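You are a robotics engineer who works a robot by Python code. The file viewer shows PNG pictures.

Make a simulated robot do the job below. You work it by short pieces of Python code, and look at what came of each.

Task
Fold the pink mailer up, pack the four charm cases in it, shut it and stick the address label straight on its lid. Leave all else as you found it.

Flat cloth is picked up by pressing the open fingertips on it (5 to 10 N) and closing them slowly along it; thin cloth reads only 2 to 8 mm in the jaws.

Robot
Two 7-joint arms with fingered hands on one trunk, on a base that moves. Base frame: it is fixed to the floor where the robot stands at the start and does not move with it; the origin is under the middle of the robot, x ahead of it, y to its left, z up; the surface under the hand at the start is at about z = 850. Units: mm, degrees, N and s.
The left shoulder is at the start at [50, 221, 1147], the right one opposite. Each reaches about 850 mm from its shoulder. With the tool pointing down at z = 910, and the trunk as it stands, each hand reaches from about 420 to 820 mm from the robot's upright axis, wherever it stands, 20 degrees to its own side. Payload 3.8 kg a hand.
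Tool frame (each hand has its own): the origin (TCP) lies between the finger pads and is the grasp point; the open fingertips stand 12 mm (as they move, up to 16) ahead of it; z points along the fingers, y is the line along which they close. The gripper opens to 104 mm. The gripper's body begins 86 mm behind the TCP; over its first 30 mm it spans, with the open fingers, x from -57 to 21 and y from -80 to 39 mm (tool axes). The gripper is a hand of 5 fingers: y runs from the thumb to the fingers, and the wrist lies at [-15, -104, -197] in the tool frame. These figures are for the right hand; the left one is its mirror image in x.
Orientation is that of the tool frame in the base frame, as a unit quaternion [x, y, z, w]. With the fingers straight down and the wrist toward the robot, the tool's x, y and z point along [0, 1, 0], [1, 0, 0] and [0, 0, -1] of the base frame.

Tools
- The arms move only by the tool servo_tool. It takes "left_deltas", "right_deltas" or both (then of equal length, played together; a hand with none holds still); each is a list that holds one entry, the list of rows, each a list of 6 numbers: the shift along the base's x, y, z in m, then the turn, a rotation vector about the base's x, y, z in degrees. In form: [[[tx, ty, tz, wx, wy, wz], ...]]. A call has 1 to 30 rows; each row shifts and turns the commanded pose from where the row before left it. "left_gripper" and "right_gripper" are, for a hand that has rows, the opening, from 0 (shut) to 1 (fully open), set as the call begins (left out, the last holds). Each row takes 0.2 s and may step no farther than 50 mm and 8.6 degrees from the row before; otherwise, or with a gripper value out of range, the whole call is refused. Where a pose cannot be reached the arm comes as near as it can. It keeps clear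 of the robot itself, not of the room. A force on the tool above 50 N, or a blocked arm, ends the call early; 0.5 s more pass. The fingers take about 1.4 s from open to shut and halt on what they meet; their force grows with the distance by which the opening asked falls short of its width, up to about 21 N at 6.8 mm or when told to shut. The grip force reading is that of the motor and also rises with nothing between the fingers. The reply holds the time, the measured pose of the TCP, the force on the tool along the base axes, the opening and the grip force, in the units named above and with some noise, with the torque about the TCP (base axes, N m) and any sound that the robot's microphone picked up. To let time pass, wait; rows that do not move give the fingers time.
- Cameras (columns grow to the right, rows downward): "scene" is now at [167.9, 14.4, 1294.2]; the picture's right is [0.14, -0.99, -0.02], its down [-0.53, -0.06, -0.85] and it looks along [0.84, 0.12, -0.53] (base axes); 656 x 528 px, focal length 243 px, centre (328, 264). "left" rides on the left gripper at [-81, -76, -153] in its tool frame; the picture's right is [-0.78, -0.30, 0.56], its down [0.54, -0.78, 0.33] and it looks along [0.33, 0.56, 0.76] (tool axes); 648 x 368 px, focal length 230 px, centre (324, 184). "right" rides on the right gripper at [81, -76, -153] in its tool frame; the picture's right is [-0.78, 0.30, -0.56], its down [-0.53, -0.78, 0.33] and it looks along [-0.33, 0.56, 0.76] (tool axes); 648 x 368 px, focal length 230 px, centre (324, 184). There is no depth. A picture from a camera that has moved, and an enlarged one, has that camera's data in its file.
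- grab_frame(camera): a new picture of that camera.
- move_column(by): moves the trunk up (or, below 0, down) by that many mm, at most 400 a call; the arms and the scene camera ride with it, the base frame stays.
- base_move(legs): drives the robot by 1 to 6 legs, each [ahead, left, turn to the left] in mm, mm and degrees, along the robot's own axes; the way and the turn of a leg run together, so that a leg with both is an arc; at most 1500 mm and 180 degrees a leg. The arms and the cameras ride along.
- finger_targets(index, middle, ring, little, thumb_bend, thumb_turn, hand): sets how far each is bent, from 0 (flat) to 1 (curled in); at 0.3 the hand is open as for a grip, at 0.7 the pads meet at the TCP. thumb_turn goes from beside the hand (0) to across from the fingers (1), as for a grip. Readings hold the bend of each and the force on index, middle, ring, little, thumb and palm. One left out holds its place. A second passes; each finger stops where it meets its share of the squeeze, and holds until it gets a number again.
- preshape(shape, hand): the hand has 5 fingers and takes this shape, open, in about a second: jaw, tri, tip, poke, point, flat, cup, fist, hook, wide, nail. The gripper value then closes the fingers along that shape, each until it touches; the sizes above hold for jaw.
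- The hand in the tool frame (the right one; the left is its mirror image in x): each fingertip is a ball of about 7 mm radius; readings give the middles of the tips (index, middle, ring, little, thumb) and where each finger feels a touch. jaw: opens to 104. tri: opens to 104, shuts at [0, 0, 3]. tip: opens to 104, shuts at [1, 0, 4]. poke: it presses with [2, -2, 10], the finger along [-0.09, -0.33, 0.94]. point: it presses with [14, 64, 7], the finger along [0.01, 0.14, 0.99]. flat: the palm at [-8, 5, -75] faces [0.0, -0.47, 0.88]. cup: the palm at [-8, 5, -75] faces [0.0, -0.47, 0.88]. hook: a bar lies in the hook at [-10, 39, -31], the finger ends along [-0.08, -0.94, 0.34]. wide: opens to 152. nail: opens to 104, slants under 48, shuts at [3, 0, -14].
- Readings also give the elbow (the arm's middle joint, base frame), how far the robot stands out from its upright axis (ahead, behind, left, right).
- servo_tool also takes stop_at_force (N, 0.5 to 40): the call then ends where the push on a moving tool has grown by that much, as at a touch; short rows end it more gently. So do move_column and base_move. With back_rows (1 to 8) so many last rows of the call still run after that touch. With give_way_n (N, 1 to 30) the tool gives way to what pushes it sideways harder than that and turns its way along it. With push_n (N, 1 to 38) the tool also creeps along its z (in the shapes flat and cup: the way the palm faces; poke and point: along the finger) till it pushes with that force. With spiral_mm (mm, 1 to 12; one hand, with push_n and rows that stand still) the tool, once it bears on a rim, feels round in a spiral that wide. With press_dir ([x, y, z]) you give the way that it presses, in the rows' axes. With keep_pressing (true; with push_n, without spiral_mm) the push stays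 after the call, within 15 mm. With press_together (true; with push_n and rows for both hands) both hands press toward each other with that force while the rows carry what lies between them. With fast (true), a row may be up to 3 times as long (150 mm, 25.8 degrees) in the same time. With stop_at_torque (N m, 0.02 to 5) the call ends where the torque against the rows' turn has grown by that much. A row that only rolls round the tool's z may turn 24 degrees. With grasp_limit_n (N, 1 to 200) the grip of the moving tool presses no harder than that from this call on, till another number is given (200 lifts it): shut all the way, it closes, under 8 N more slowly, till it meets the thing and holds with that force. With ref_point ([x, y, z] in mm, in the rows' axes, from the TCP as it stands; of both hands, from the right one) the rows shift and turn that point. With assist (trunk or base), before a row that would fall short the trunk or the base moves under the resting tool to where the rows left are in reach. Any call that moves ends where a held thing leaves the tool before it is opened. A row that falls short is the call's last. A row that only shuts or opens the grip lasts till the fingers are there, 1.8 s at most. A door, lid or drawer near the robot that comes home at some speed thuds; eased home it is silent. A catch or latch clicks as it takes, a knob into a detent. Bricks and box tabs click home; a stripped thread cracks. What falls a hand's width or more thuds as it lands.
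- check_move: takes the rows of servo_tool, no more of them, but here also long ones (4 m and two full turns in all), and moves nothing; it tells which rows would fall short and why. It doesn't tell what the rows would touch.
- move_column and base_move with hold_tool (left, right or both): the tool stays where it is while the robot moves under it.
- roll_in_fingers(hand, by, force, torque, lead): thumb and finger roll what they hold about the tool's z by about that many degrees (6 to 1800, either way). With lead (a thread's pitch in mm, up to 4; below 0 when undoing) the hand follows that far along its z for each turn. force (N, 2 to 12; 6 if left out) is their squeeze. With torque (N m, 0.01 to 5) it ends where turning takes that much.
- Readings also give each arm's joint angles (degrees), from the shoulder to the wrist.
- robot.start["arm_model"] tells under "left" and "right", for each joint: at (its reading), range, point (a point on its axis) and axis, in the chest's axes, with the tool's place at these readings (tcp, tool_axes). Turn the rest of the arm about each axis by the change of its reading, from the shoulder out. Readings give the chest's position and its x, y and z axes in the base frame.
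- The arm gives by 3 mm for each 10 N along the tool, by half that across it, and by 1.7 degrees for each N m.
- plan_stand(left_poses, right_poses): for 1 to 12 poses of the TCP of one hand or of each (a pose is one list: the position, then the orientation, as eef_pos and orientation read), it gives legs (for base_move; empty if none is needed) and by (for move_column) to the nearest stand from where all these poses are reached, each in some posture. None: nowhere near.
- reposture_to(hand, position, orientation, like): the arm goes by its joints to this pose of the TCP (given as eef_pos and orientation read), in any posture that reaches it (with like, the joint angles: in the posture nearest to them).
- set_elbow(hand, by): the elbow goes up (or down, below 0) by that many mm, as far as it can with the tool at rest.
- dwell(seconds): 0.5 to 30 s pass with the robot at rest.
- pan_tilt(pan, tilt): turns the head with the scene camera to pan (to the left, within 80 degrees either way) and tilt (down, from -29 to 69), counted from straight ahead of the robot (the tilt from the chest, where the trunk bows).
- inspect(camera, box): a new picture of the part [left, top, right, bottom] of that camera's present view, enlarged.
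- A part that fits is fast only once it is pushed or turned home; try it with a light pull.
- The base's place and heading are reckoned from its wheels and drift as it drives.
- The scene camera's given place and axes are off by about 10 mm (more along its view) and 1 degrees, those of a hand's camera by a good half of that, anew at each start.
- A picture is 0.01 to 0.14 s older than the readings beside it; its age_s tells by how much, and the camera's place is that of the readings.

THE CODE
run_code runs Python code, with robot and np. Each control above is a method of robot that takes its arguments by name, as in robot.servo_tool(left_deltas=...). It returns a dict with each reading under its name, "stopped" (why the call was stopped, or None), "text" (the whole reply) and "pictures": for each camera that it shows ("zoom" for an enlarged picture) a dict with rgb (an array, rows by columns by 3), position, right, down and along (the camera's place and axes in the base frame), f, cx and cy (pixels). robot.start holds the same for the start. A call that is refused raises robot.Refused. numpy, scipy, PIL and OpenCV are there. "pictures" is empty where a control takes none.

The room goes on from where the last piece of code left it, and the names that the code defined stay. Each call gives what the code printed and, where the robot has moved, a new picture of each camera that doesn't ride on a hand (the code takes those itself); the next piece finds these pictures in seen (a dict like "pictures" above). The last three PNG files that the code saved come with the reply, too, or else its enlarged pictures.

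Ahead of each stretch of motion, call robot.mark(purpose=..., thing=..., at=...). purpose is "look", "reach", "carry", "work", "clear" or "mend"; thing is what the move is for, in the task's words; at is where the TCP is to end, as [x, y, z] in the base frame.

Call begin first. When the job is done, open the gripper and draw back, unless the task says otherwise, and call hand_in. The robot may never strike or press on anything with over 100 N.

Request:
begin()

```text
The code runs in /workdir/runs/start0.
t: 0.0
left_eef_pos: [556.1, 187.4, 1045.7]
left_orientation: [0.707, 0.707, 0.0, 0.0]
left_contact_force: [-0.6, 0.1, -0.8]
left_torque: [0.02, 0.0, -0.02]
left_width: 103.8
left_grasp_force: 0.1
left_shape: jaw
left_bend: [0.3, 0.3, 0.3, 0.3, 0.3, 0.97]
left_finger forces: [0.0, 0.0, 0.0, 0.0, 0.1, 0.0]
left_fingertips: [[-6.2, 58.8, 3.2], [10.9, 59.0, 4.4], [28.8, 60.2, 0.5], [43.0, 56.2, -19.5], [-0.1, -59.5, 1.9]]
left_joint angles: [65.2, 36.5, -31.6, 108.4, 42.5, -103.8, 37.2]
left_elbow: [265.9, 383.8, 1037.2]
right_eef_pos: [430.2, -248.8, 1133.0]
right_orientation: [0.707, 0.707, 0.001, 0.0]
right_contact_force: [0.5, 0.3, 0.0]
right_torque: [-0.04, 0.0, 0.01]
right_width: 103.6
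right_grasp_force: 0.0
right_shape: jaw
right_bend: [0.3, 0.3, 0.3, 0.3, 0.3, 0.97]
right_finger forces: [0.1, 0.0, 0.0, 0.0, 0.0, 0.0]
right_fingertips: [[6.1, 57.3, 3.7], [-11.9, 58.7, 3.7], [-28.1, 58.5, 0.4], [-42.7, 57.0, -19.4], [0.1, -59.4, 2.6]]
right_joint angles: [75.4, 63.1, -27.5, 126.5, -105.8, 107.8, -132.8]
right_elbow: [192.6, -475.5, 1114.5]
trunk travel left (down, up): [-225.0, 231.0]
robot x, y, heading: [0.6, -1.1, 0.1]
stands out: [631.0, 316.0, 461.0, 554.0]
chest position: [11.4, 0.0, 1152.3]
chest axes: [[0.99, 0.0, -0.1411], [0.0, 1.0, 0.0], [0.1411, 0.0, 0.99]]
head pan, tilt: [7.8, 24.2]
at 0 s; pictures: scene
```

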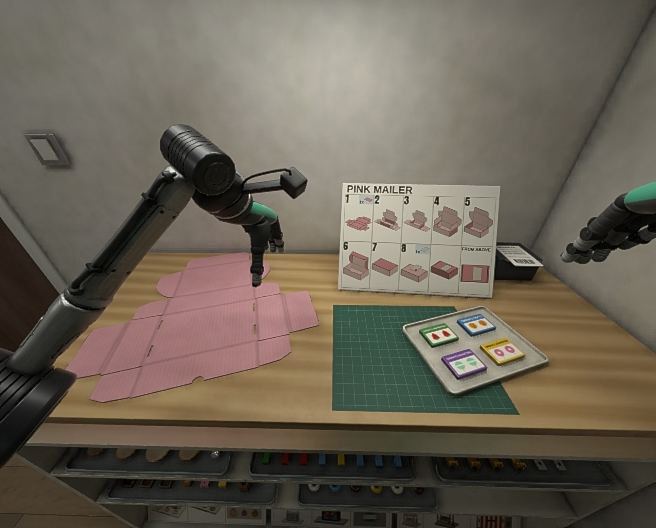

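```python
print(robot.start.keys())
from PIL import Image
import cv2, json
def save(p,name): Image.fromarray(p['rgb']).save(name)
r=robot.inspect(camera='scene',box=[335,178,505,300]); save(r['pictures']['zoom'],'a.png'); print(r['text']); print(r['pictures']['zoom']['rgb'].shape)
r=robot.inspect(camera='scene',box=[60,240,330,415]); save(r['pictures']['zoom'],'b.png'); Z0=r['pictures']['zoom']
r=robot.inspect(camera='scene',box=[390,230,570,410]); save(r['pictures']['zoom'],'c.png')
print(robot.start['arm_model'])
print({k:v for k,v in robot.start['pictures']['scene'].items() if k!='rgb'})
```

```text
dict_keys(['stopped', 'text', 't', 'left_eef_pos', 'left_orientation', 'left_contact_force', 'left_torque', 'left_width', 'left_grasp_force', 'left_shape', 'left_bend', 'left_finger forces', 'left_fingertips', 'left_joint angles', 'left_elbow', 'right_eef_pos', 'right_orientation', 'right_contact_force', 'right_torque', 'right_width', 'right_grasp_force', 'right_shape', 'right_bend', 'right_finger forces', 'right_fingertips', 'right_joint angles', 'right_elbow', 'trunk travel left (down, up)', 'robot x, y, heading', 'stands out', 'chest position', 'chest axes', 'head pan, tilt', 'pictures', 'arm_model'])
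3.86 times; it has an f, cx and cy of its own
(528, 656, 3)
{'left': {'at': [65.19, 36.54, -31.56, 108.41, 42.53, -103.79, 37.16], 'range': [[-66.0, 170.0], [-23.0, 147.0], [-147.0, 147.0], [2.0, 144.0], [-164.0, 164.0], [-115.0, 115.0], [-172.0, 172.0]], 'point': [[39.7, 152.1, 0.2], [39.7, 221.1, 0.2], [103.6, 273.3, -29.3], [271.6, 382.6, -79.2], [337.6, 333.7, -7.4], [421.8, 202.8, 152.3], [460.7, 202.8, 113.5]], 'axis': [[0.0, -1.0, 0.0], [0.4194, 0.0, 0.9078], [-0.7293, -0.5954, 0.3369], [0.241, -0.6846, -0.688], [-0.3772, 0.5871, -0.7163], [-0.4269, -0.7966, -0.4281], [-0.7083, 0.0002, 0.706]], 'slides': [False, False, False, False, False, False, False], 'tcp': [552.9, 187.8, -28.3], 'tool_axes': [[0.0006, 1.0, 0.0003], [0.99, -0.0006, 0.1408], [0.1408, 0.0002, -0.99]]}, 'right': {'at': [75.38, 63.14, -27.54, 126.49, -105.82, 107.77, -132.82], 'range': [[-66.0, 170.0], [-23.0, 147.0], [-147.0, 147.0], [2.0, 144.0], [-164.0, 164.0], [-115.0, 115.0], [-172.0, 172.0]], 'point': [[39.7, -152.1, 0.2], [39.7, -221.1, 0.2], [78.0, -299.2, -9.7], [185.8, -475.4, -10.7], [232.4, -419.6, 70.6], [286.0, -263.8, 220.9], [325.0, -263.8, 182.1]], 'axis': [[0.0, -1.0, 0.0], [-0.2522, 0.0, -0.9677], [0.4373, -0.8921, -0.1139], [-0.6489, -0.4007, 0.6469], [0.2406, 0.6985, 0.6739], [-0.5176, 0.6797, -0.5197], [0.7085, -0.0001, -0.7057]], 'slides': [False, False, False, False, False, False, False], 'tcp': [417.3, -248.9, 40.3], 'tool_axes': [[0.0, 1.0, -0.0001], [0.99, 0.0, 0.1412], [0.1412, -0.0001, -0.99]]}}
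{'position': array([ 167.9,   14.4, 1294.2]), 'right': array([ 0.1352, -0.9906, -0.0193]), 'down': array([-0.5314, -0.0561, -0.8453]), 'along': array([ 0.8363,  0.1245, -0.534 ]), 'f': 242.9, 'cx': 328.0, 'cy': 264.0, 'age_s': 0.045}
at 0 s; pictures: a.png, b.png, c.png
```

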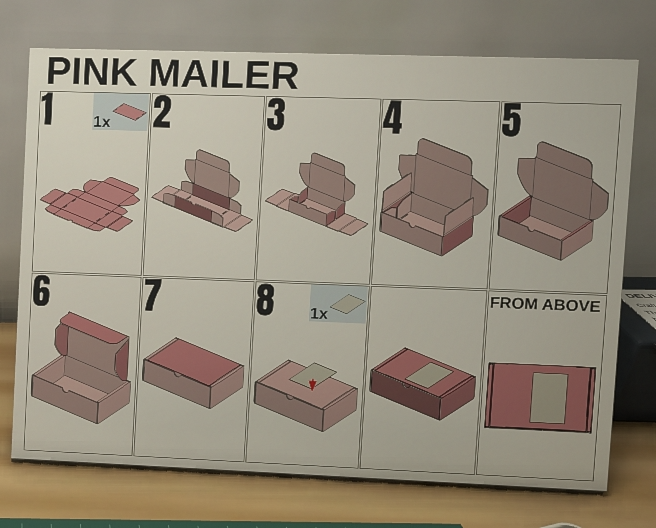

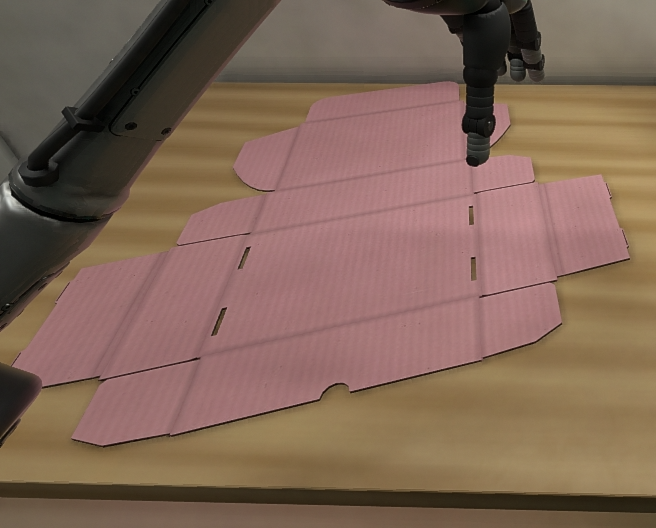

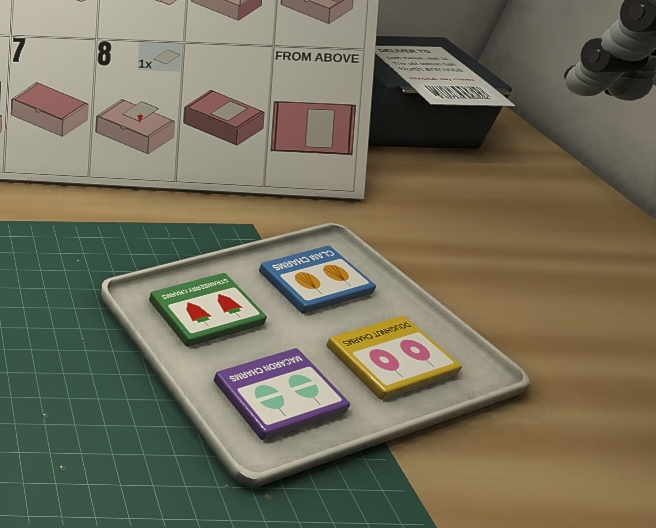

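```python
def zoom(cam,box,name=None):
    r=robot.inspect(camera=cam,box=box); p=r['pictures']['zoom']
    if name: save(p,name)
    return p
def big(p,name,s=2):
    Image.fromarray(p['rgb']).resize((int(p['rgb'].shape[1]*s),int(p['rgb'].shape[0]*s)),Image.LANCZOS).save(name)
big(zoom('scene',[340,190,435,245]),'a.png')
big(zoom('scene',[405,190,500,245]),'b.png')
big(zoom('scene',[338,235,435,295]),'c.png')
```

```text
at 0 s; pictures: a.png, b.png, c.png
```

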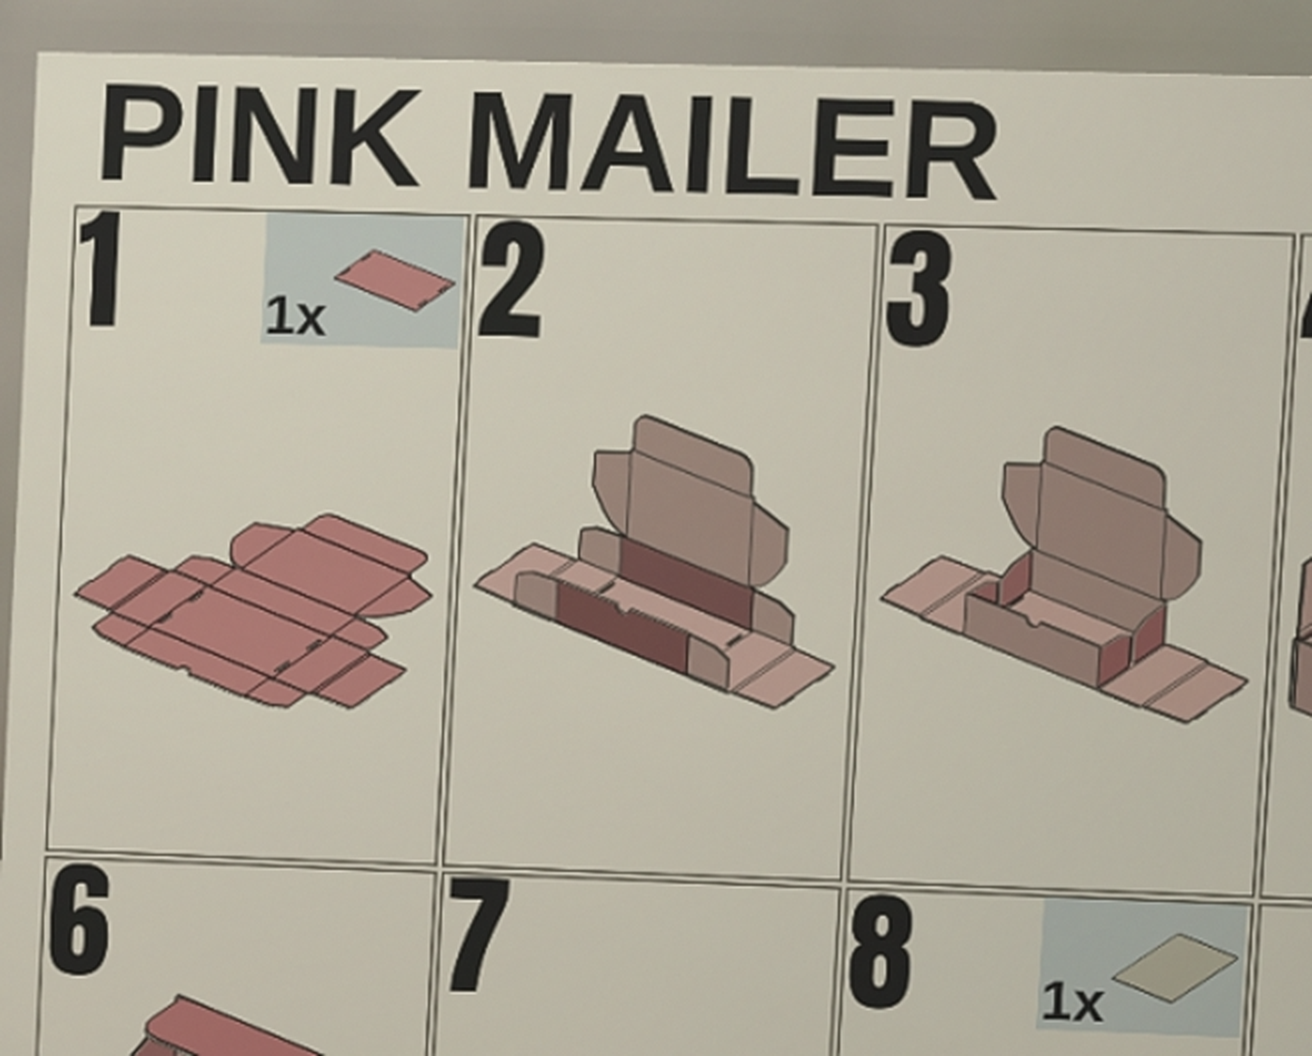

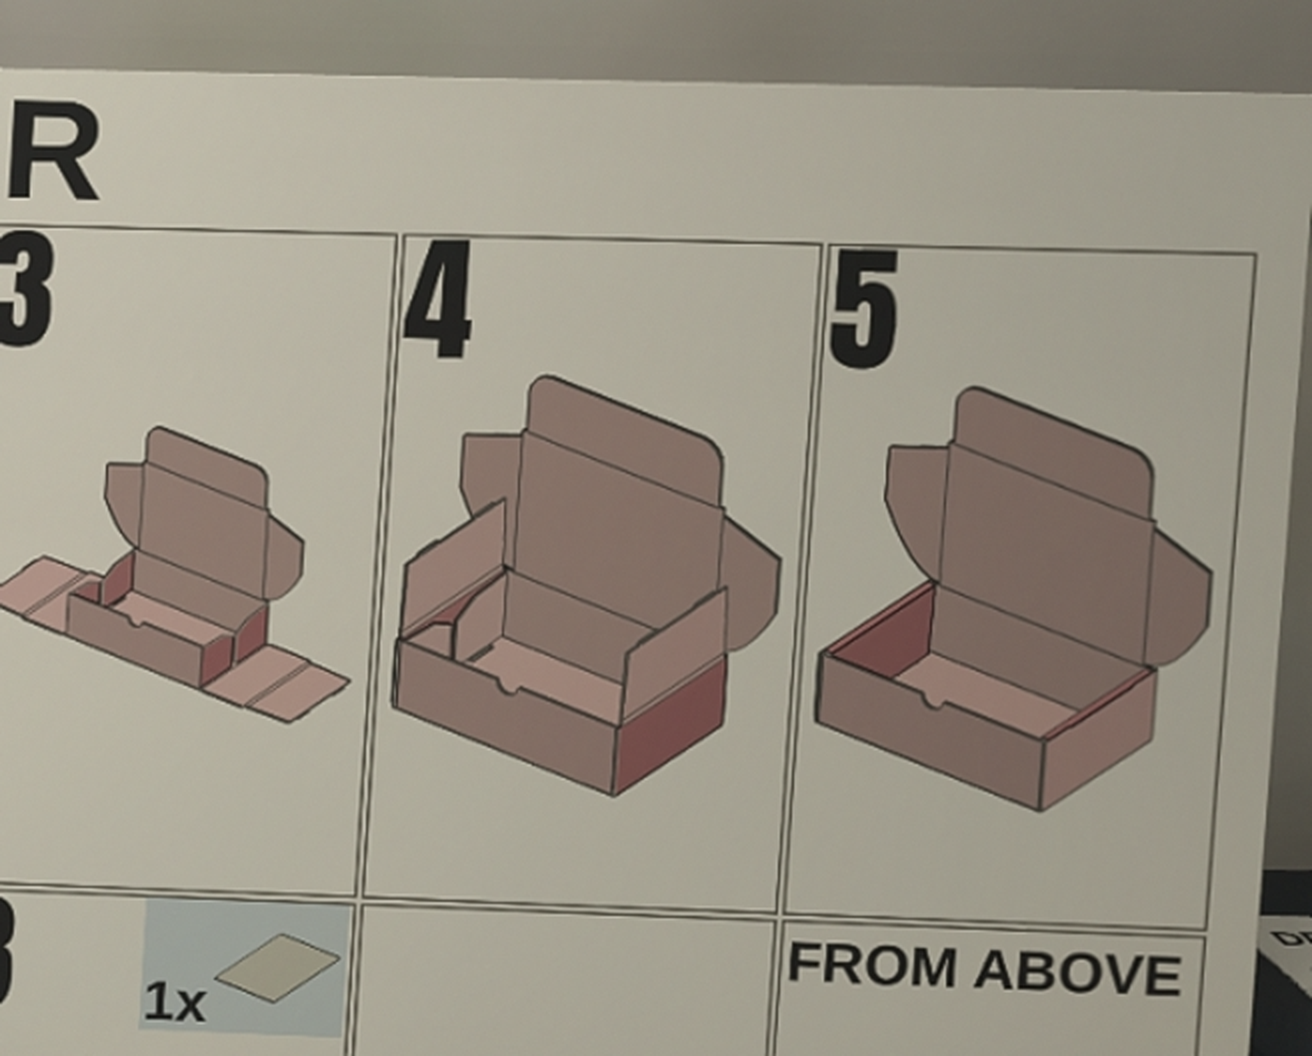

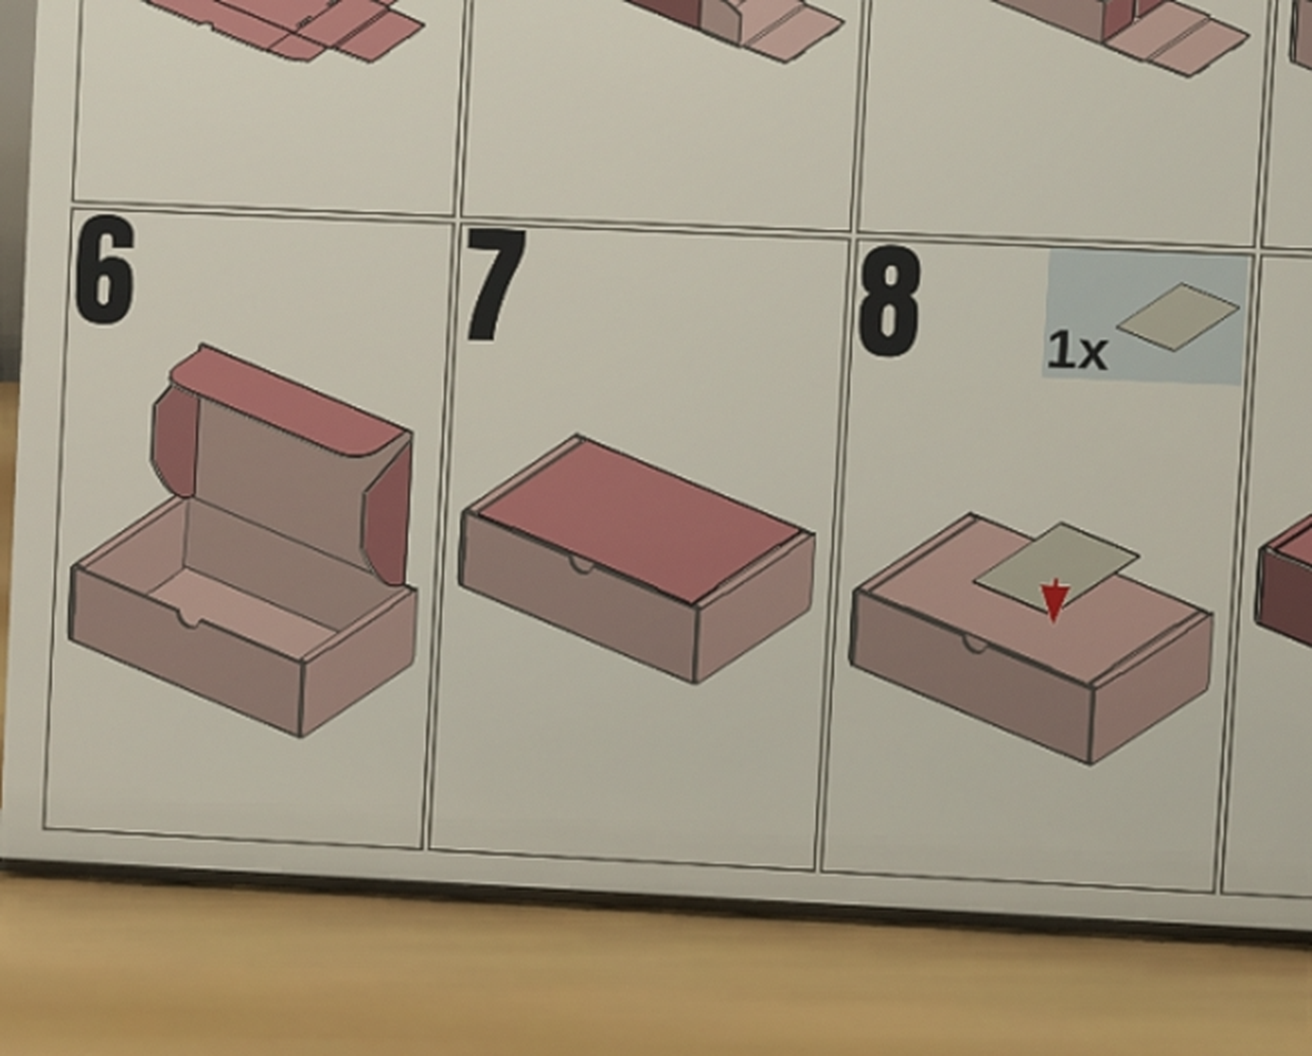

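```python
big(zoom('scene',[420,240,560,300]),'a.png')
L0=robot.grab_frame(camera='left')['pictures']['left']; big(L0,'b.png')
R0=robot.grab_frame(camera='right')['pictures']['right']; big(R0,'c.png')
for p in (L0,R0): print({k:v for k,v in p.items() if k!='rgb'})
```

```text
{'position': array([ 477.8,  106.3, 1197.7]), 'right': array([-0.2947, -0.7771, -0.5561]), 'down': array([-0.7779,  0.5332, -0.3327]), 'along': array([ 0.555 ,  0.3346, -0.7617]), 'f': 229.6, 'cx': 324.0, 'cy': 184.0, 'age_s': 0.036}
{'position': array([ 353.8, -168.4, 1284.6]), 'right': array([ 0.2975, -0.7761,  0.5561]), 'down': array([-0.7765, -0.5355, -0.332 ]), 'along': array([ 0.5554, -0.3331, -0.762 ]), 'f': 229.6, 'cx': 324.0, 'cy': 184.0, 'age_s': 0.057}
at 0 s; pictures: a.png, b.png, c.png
```

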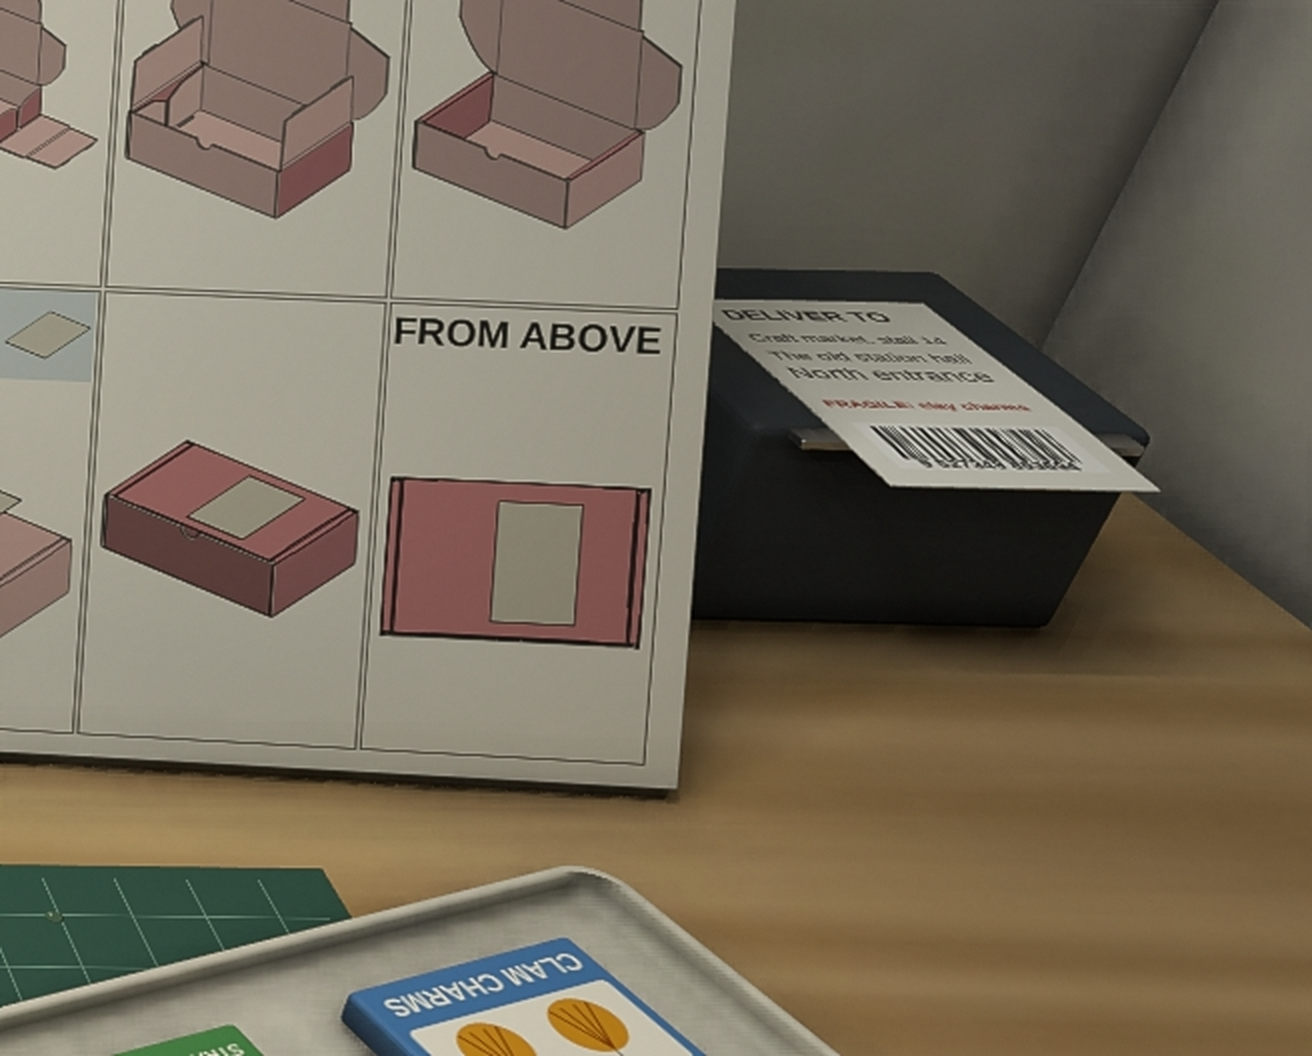

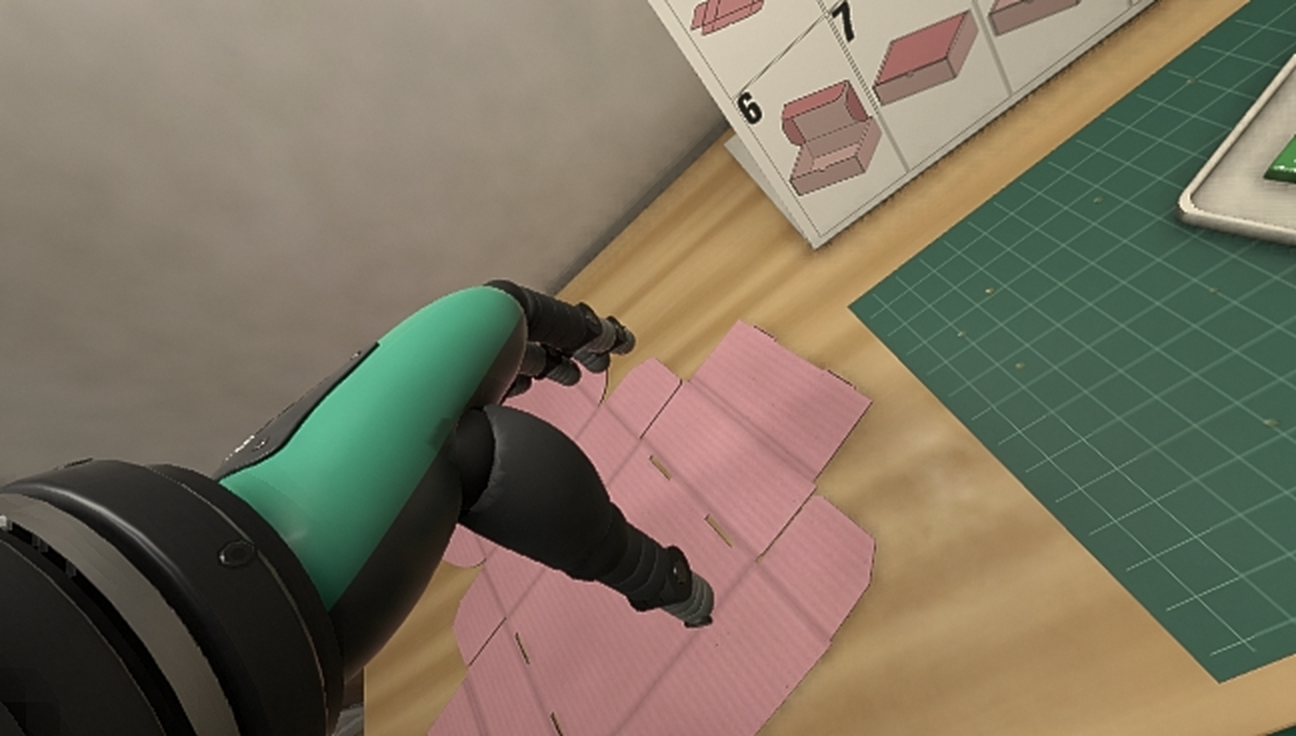

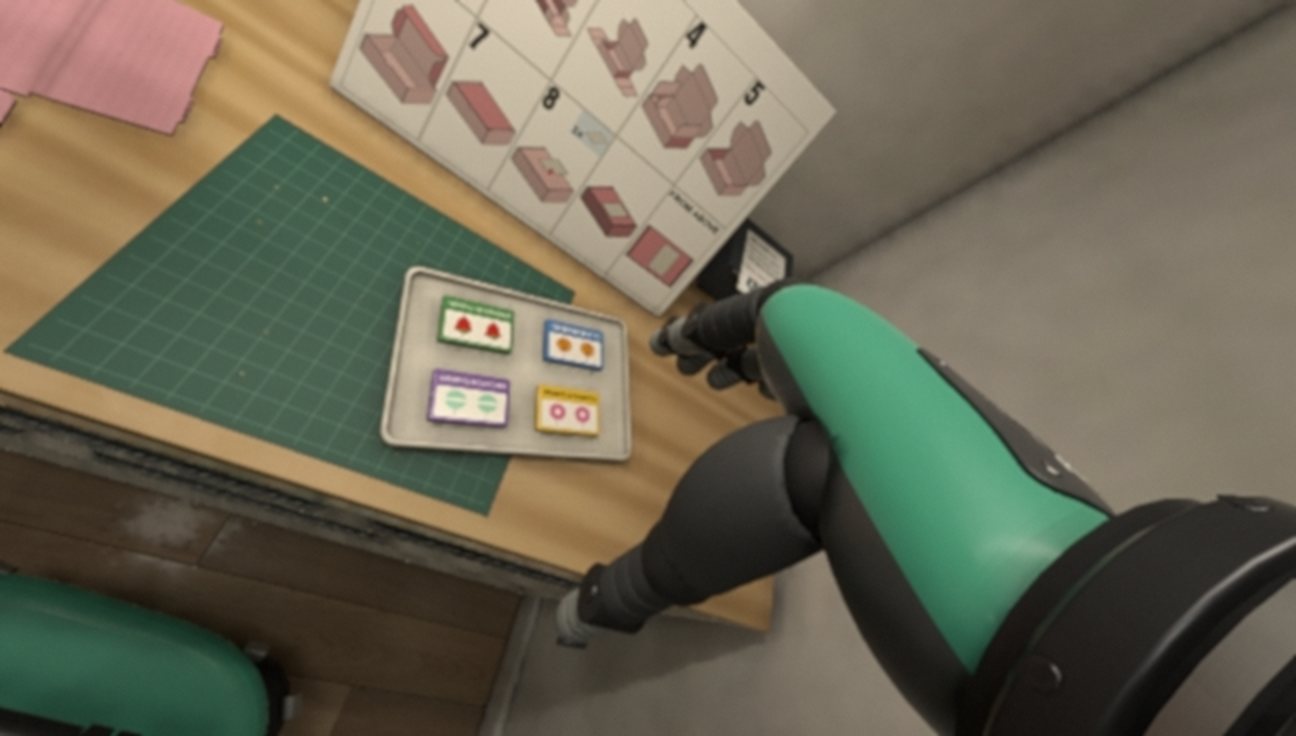

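```python
def ray(p,u,v):
    d=p['along']+p['right']*(u-p['cx'])/p['f']+p['down']*(v-p['cy'])/p['f']
    return np.array(p['position'],float),d/np.linalg.norm(d)
def bp(p,u,v,z=850):
    o,d=ray(p,u,v); return o+d*(z-o[2])/d[2]
def pr(p,X):
    X=np.array(X,float)-p['position']; a=X@p['along']
    return np.stack([p['cx']+p['f']*(X@p['right'])/a,p['cy']+p['f']*(X@p['down'])/a],-1)
def tri(obs):
    A=np.zeros((3,3));b=np.zeros(3)
    for p,u,v in obs:
        o,d=ray(p,u,v);M=np.eye(3)-np.outer(d,d);A+=M;b+=M@o
    X=np.linalg.solve(A,b)
    return X,[np.linalg.norm(np.cross(X-ray(*o)[0],ray(*o)[1])) for o in obs]
np.set_printoptions(precision=1,suppress=True,linewidth=150)
S1=zoom('scene',[60,290,210,410]); big(S1,'a.png')
S2=zoom('scene',[180,245,330,395]); big(S2,'b.png')
S3=zoom('left',[200,150,460,368]); big(S3,'c.png')
for p in (S1,S2,S3): print({k:v for k,v in p.items() if k!='rgb'},p['rgb'].shape)
```

```text
{'position': array([ 167.9,   14.4, 1294.2]), 'right': array([ 0.1, -1. , -0. ]), 'down': array([-0.5, -0.1, -0.8]), 'along': array([ 0.8,  0.1, -0.5]), 'f': 1062.2, 'cx': 1172.1, 'cy': -112.1, 'age_s': 0.045} (528, 656, 3)
{'position': array([ 167.9,   14.4, 1294.2]), 'right': array([ 0.1, -1. , -0. ]), 'down': array([-0.5, -0.1, -0.8]), 'along': array([ 0.8,  0.1, -0.5]), 'f': 854.9, 'cx': 585.0, 'cy': 66.9, 'age_s': 0.045} (528, 656, 3)
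{'position': array([ 477.8,  106.3, 1197.7]), 'right': array([-0.3, -0.8, -0.6]), 'down': array([-0.8,  0.5, -0.3]), 'along': array([ 0.6,  0.3, -0.8]), 'f': 387.5, 'cx': 313.9, 'cy': 57.4, 'age_s': 0.036} (368, 648, 3)
at 0 s; pictures: a.png, b.png, c.png
```

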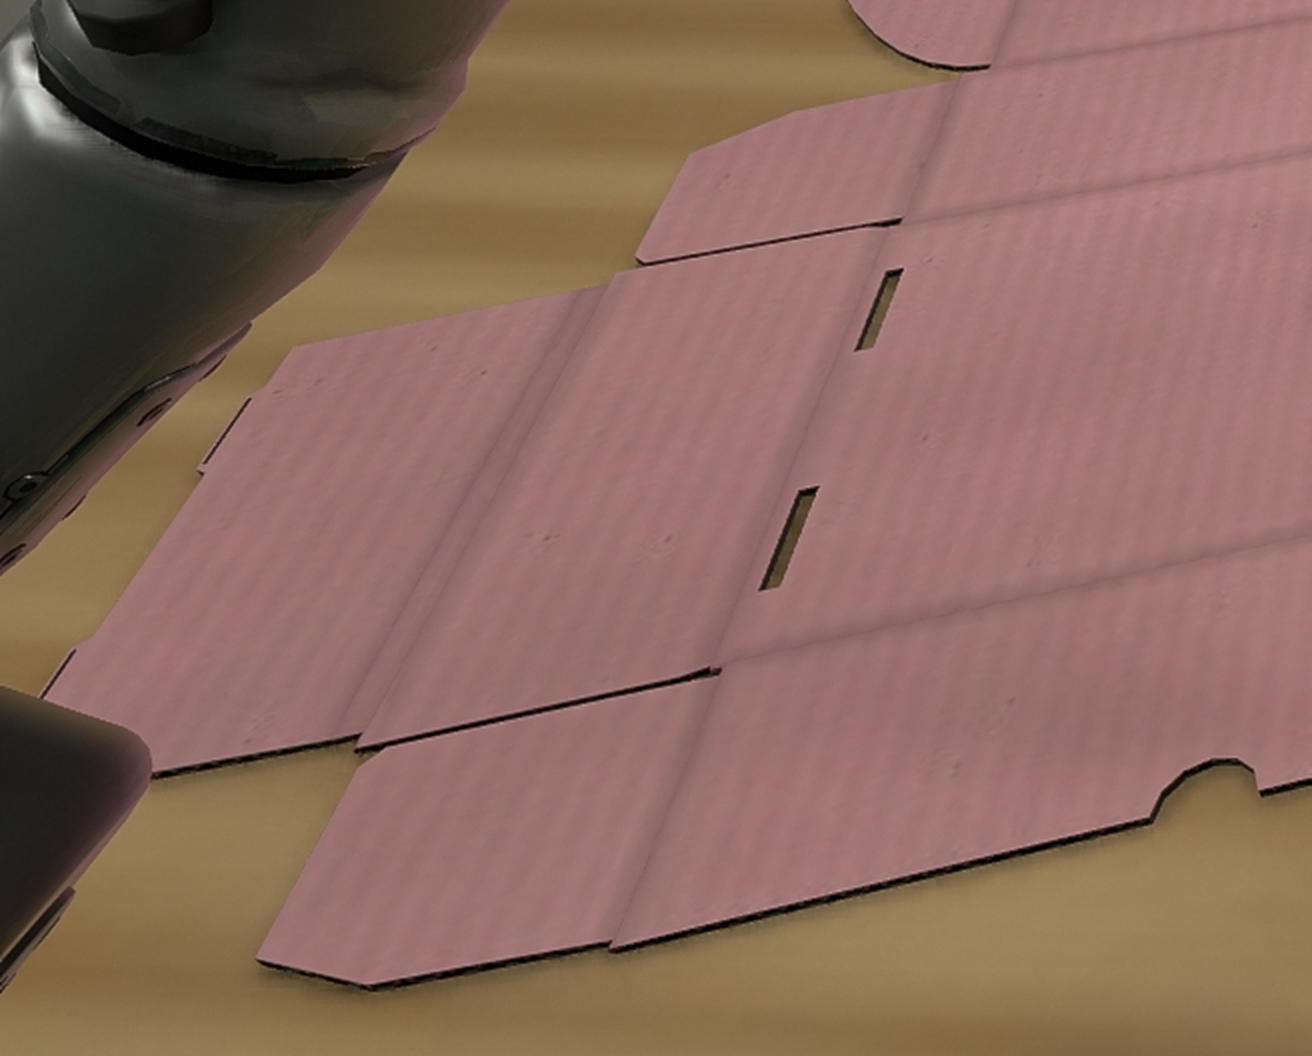

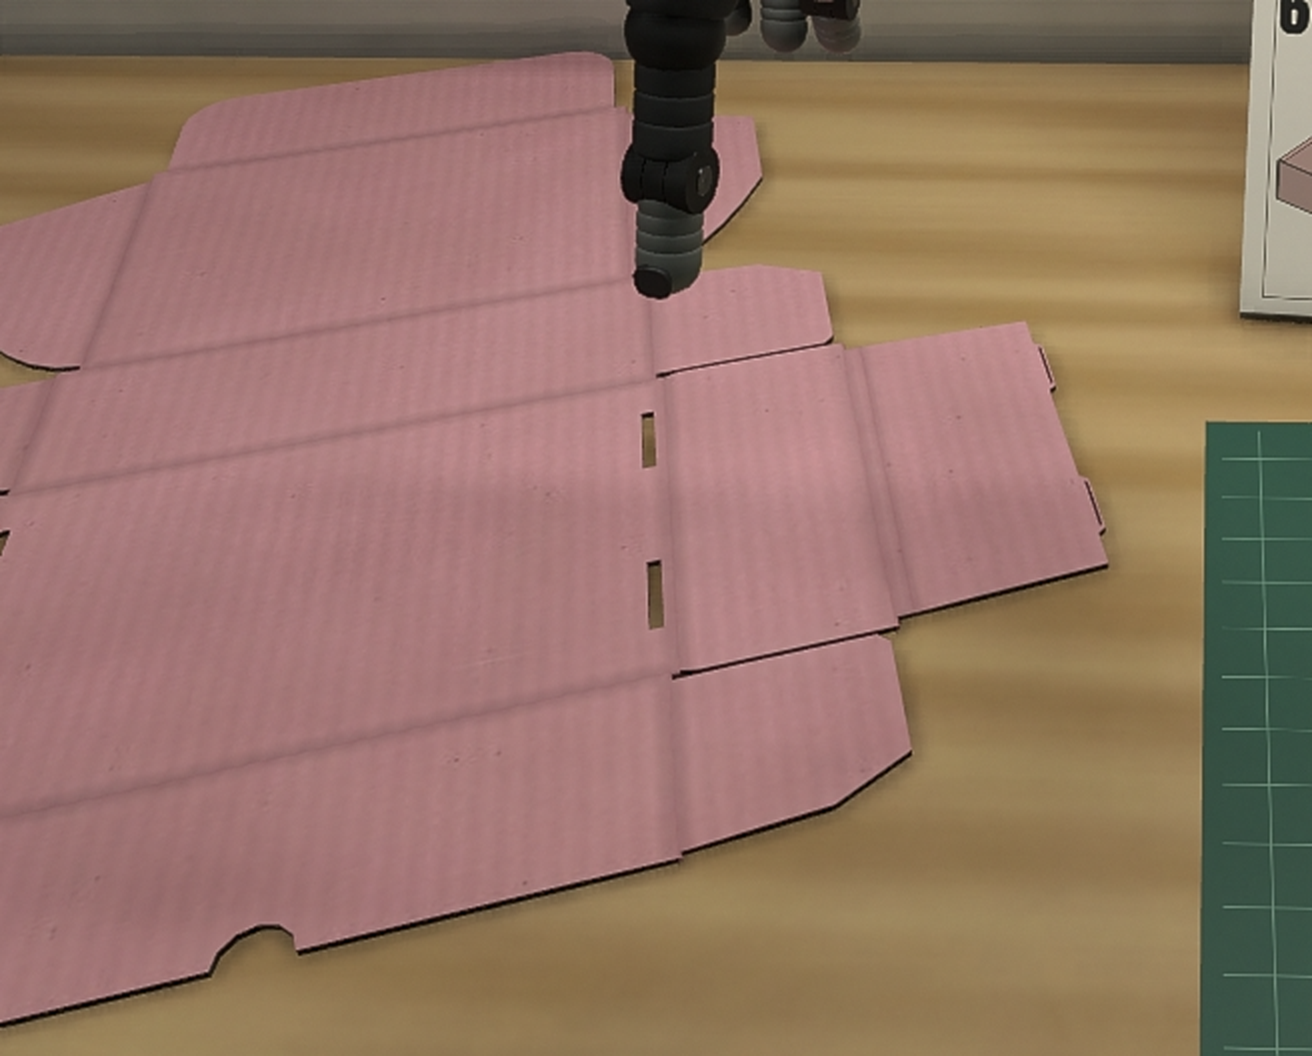

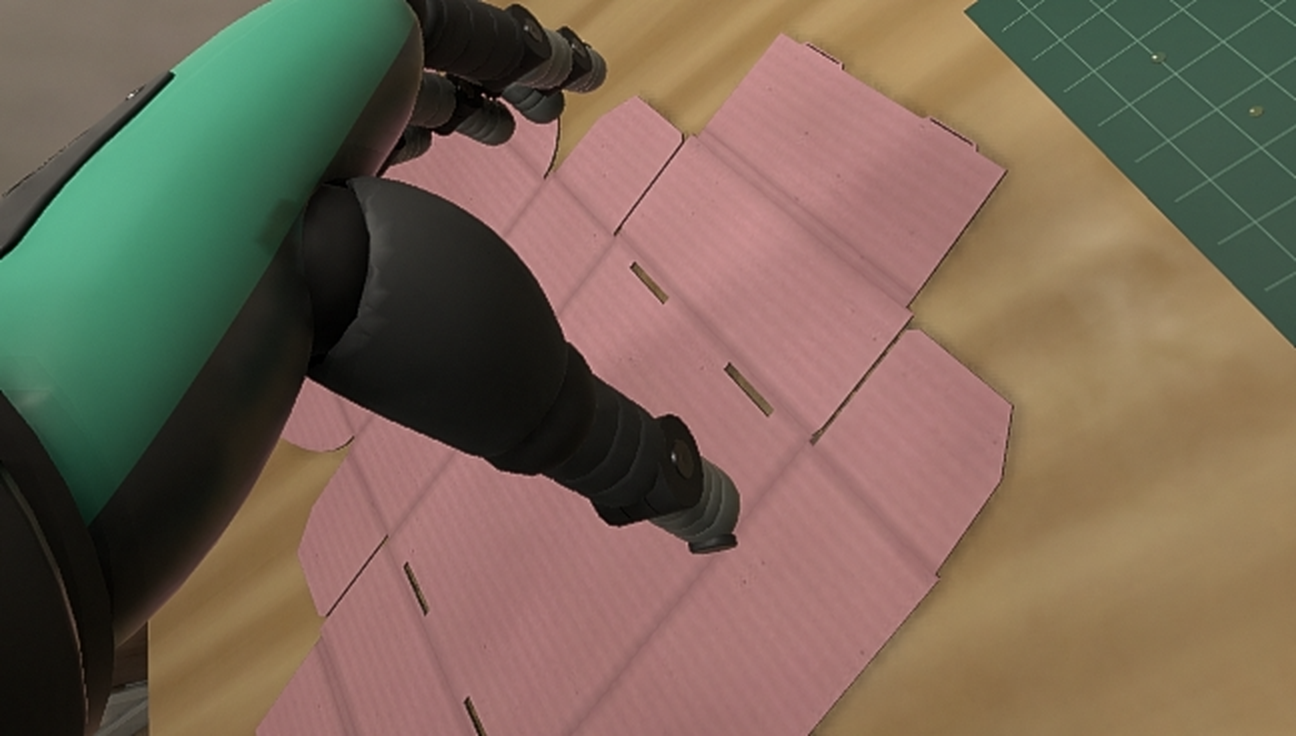

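```python
def h(p,u,v): return (p,u/2,v/2)
pts={
'slotRF_f':[h(S2,656,628),h(S3,770,413)],
'slotRF_b':[h(S2,654,562),h(S3,727,367)],
'slotRB_f':[h(S2,649,466),h(S3,665,300)],
'slotRB_b':[h(S2,647,413),h(S3,633,264)],
'slotLF_b':[h(S1,809,488),h(S3,468,699)],
'slotLB_b':[h(S1,895,270),h(S3,407,564)],
'slotLB_f':[h(S1,863,350),h(S3,425,613)],
'innerR_f':[h(S2,1108,564),h(S3,1007,170)],
'innerR_b':[h(S2,1025,321),h(S3,783,33)],
'earRF_tip':[h(S2,911,751),h(S3,1013,406)],
'frontR':[h(S2,681,857),h(S3,940,577)],
'cRF':[h(S2,673,676),h(S3,812,442)],
'cRB':[h(S2,657,375),h(S3,616,234)],
'cLB':[h(S1,901,219),h(S3,387,536)],
'earRB':[h(S2,822,272),h(S3,638,96)],
'earLB':[h(S1,689,155),h(S3,298,553)],
'mat':[h(S2,1207,422),h(S3,965,12)],
}
for k,o in pts.items():
    X,e=tri(o); print(k,X,np.round(e,1),bp(*o[0],852),bp(*o[1],852))
```

```text
slotRF_f [551.9 255.  831.9] [2.1 2.1] [535.4 246.8 852. ] [548.1 244.7 852. ]
slotRF_b [579.7 266.6 833.9] [2.2 2.2] [563.8 259.1 852. ] [574.8 256.4 852. ]
slotRB_f [626.  286.7 835.2] [2.7 2.7] [609.8 279.7 852. ] [619.2 275.5 852. ]
slotRB_b [653.3 297.9 836.9] [3.3 3.3] [638.  292.1 852. ] [645.9 286.4 852. ]
slotLF_b [489.9 482.3 829. ] [5.5 5.5] [476.4 466.6 852. ] [489.1 451.6 852. ]
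slotLB_b [565.7 514.9 829.9] [6. 6.] [550.3 499.6 852. ] [559.5 481.9 852. ]
slotLB_f [537.  504.6 828.8] [4.7 4.7] [521.2 486.7 852. ] [532.8 473.1 852. ]
innerR_f [600.4 104.4 832.1] [0.7 0.7] [581.5 101.1 852. ] [594.  103.8 852. ]
innerR_b [722.2 159.4 842.8] [1.2 1.2] [710.4 157.6 852. ] [716.3 156.9 852. ]
earRF_tip [514.2 154.3 830.4] [1.1 1.1] [497.9 148.9 852. ] [512.3 150.5 852. ]
frontR [468.8 214.  828.9] [1.9 1.9] [453.8 206.1 852. ] [469.7 205.4 852. ]
cRF [532.9 241.3 831.5] [2.2 2.2] [516.8 233.5 852. ] [530.1 231.6 852. ]
cRB [674.4 301.7 838.3] [3.5 3.5] [660.2 297.  852. ] [666.8 290.4 852. ]
cLB [586.1 529.1 829.7] [5.9 5.9] [569.7 512.7 852. ] [578.3 495.2 852. ]
earRB [740.6 252.4 846.6] [2.4 2.4] [733.8 252.  852. ] [736.7 247.8 852. ]
earLB [604.5 618.9 828.4] [7.1 7.1] [587.8 599.5 852. ] [594.4 574.9 852. ]
mat [679.6  78.2 832.3] [0.1 0.1] [657.6  75.6 852. ] [668.7  79.6 852. ]
at 0 s; pictures: none, as the robot has not moved
```

```python
from scipy.spatial.transform import Rotation as Rot
from PIL import ImageDraw
st=robot.start
def pose(r,hand): return np.array(r[hand+'_eef_pos'],float),Rot.from_quat(r[hand+'_orientation'])
def tips(r,hand):
    p,R=pose(r,hand); return p+R.apply(np.array(r[hand+'_fingertips'],float))
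def draw(p,name,balls=(),lines=(),s=2,rad=7):
    im=Image.fromarray(p['rgb']).resize((int(p['rgb'].shape[1]*s),int(p['rgb'].shape[0]*s)),Image.LANCZOS); d=ImageDraw.Draw(im)
    for X in balls:
        u,v=pr(p,X)*s; rr=rad*p['f']*s/((np.array(X)-p['position'])@p['along']); d.ellipse([u-rr,v-rr,u+rr,v+rr],outline=(255,255,0))
    for L in lines:
        L=np.array(L,float)
        if ((L-p['position'])@p['along']).min()<10: continue
        d.line([tuple(x) for x in pr(p,L)*s],fill=(0,255,255))
    im.save(name)
F1=zoom('scene',[235,225,305,295]); draw(F1,'a.png',tips(st,'left'))
F2=zoom('left',[230,130,400,330]); draw(F2,'b.png',tips(st,'left'))
F3=zoom('scene',[550,200,630,280]); draw(F3,'c.png',tips(st,'right'))
```

```text
at 0 s; pictures: a.png, b.png, c.png
```

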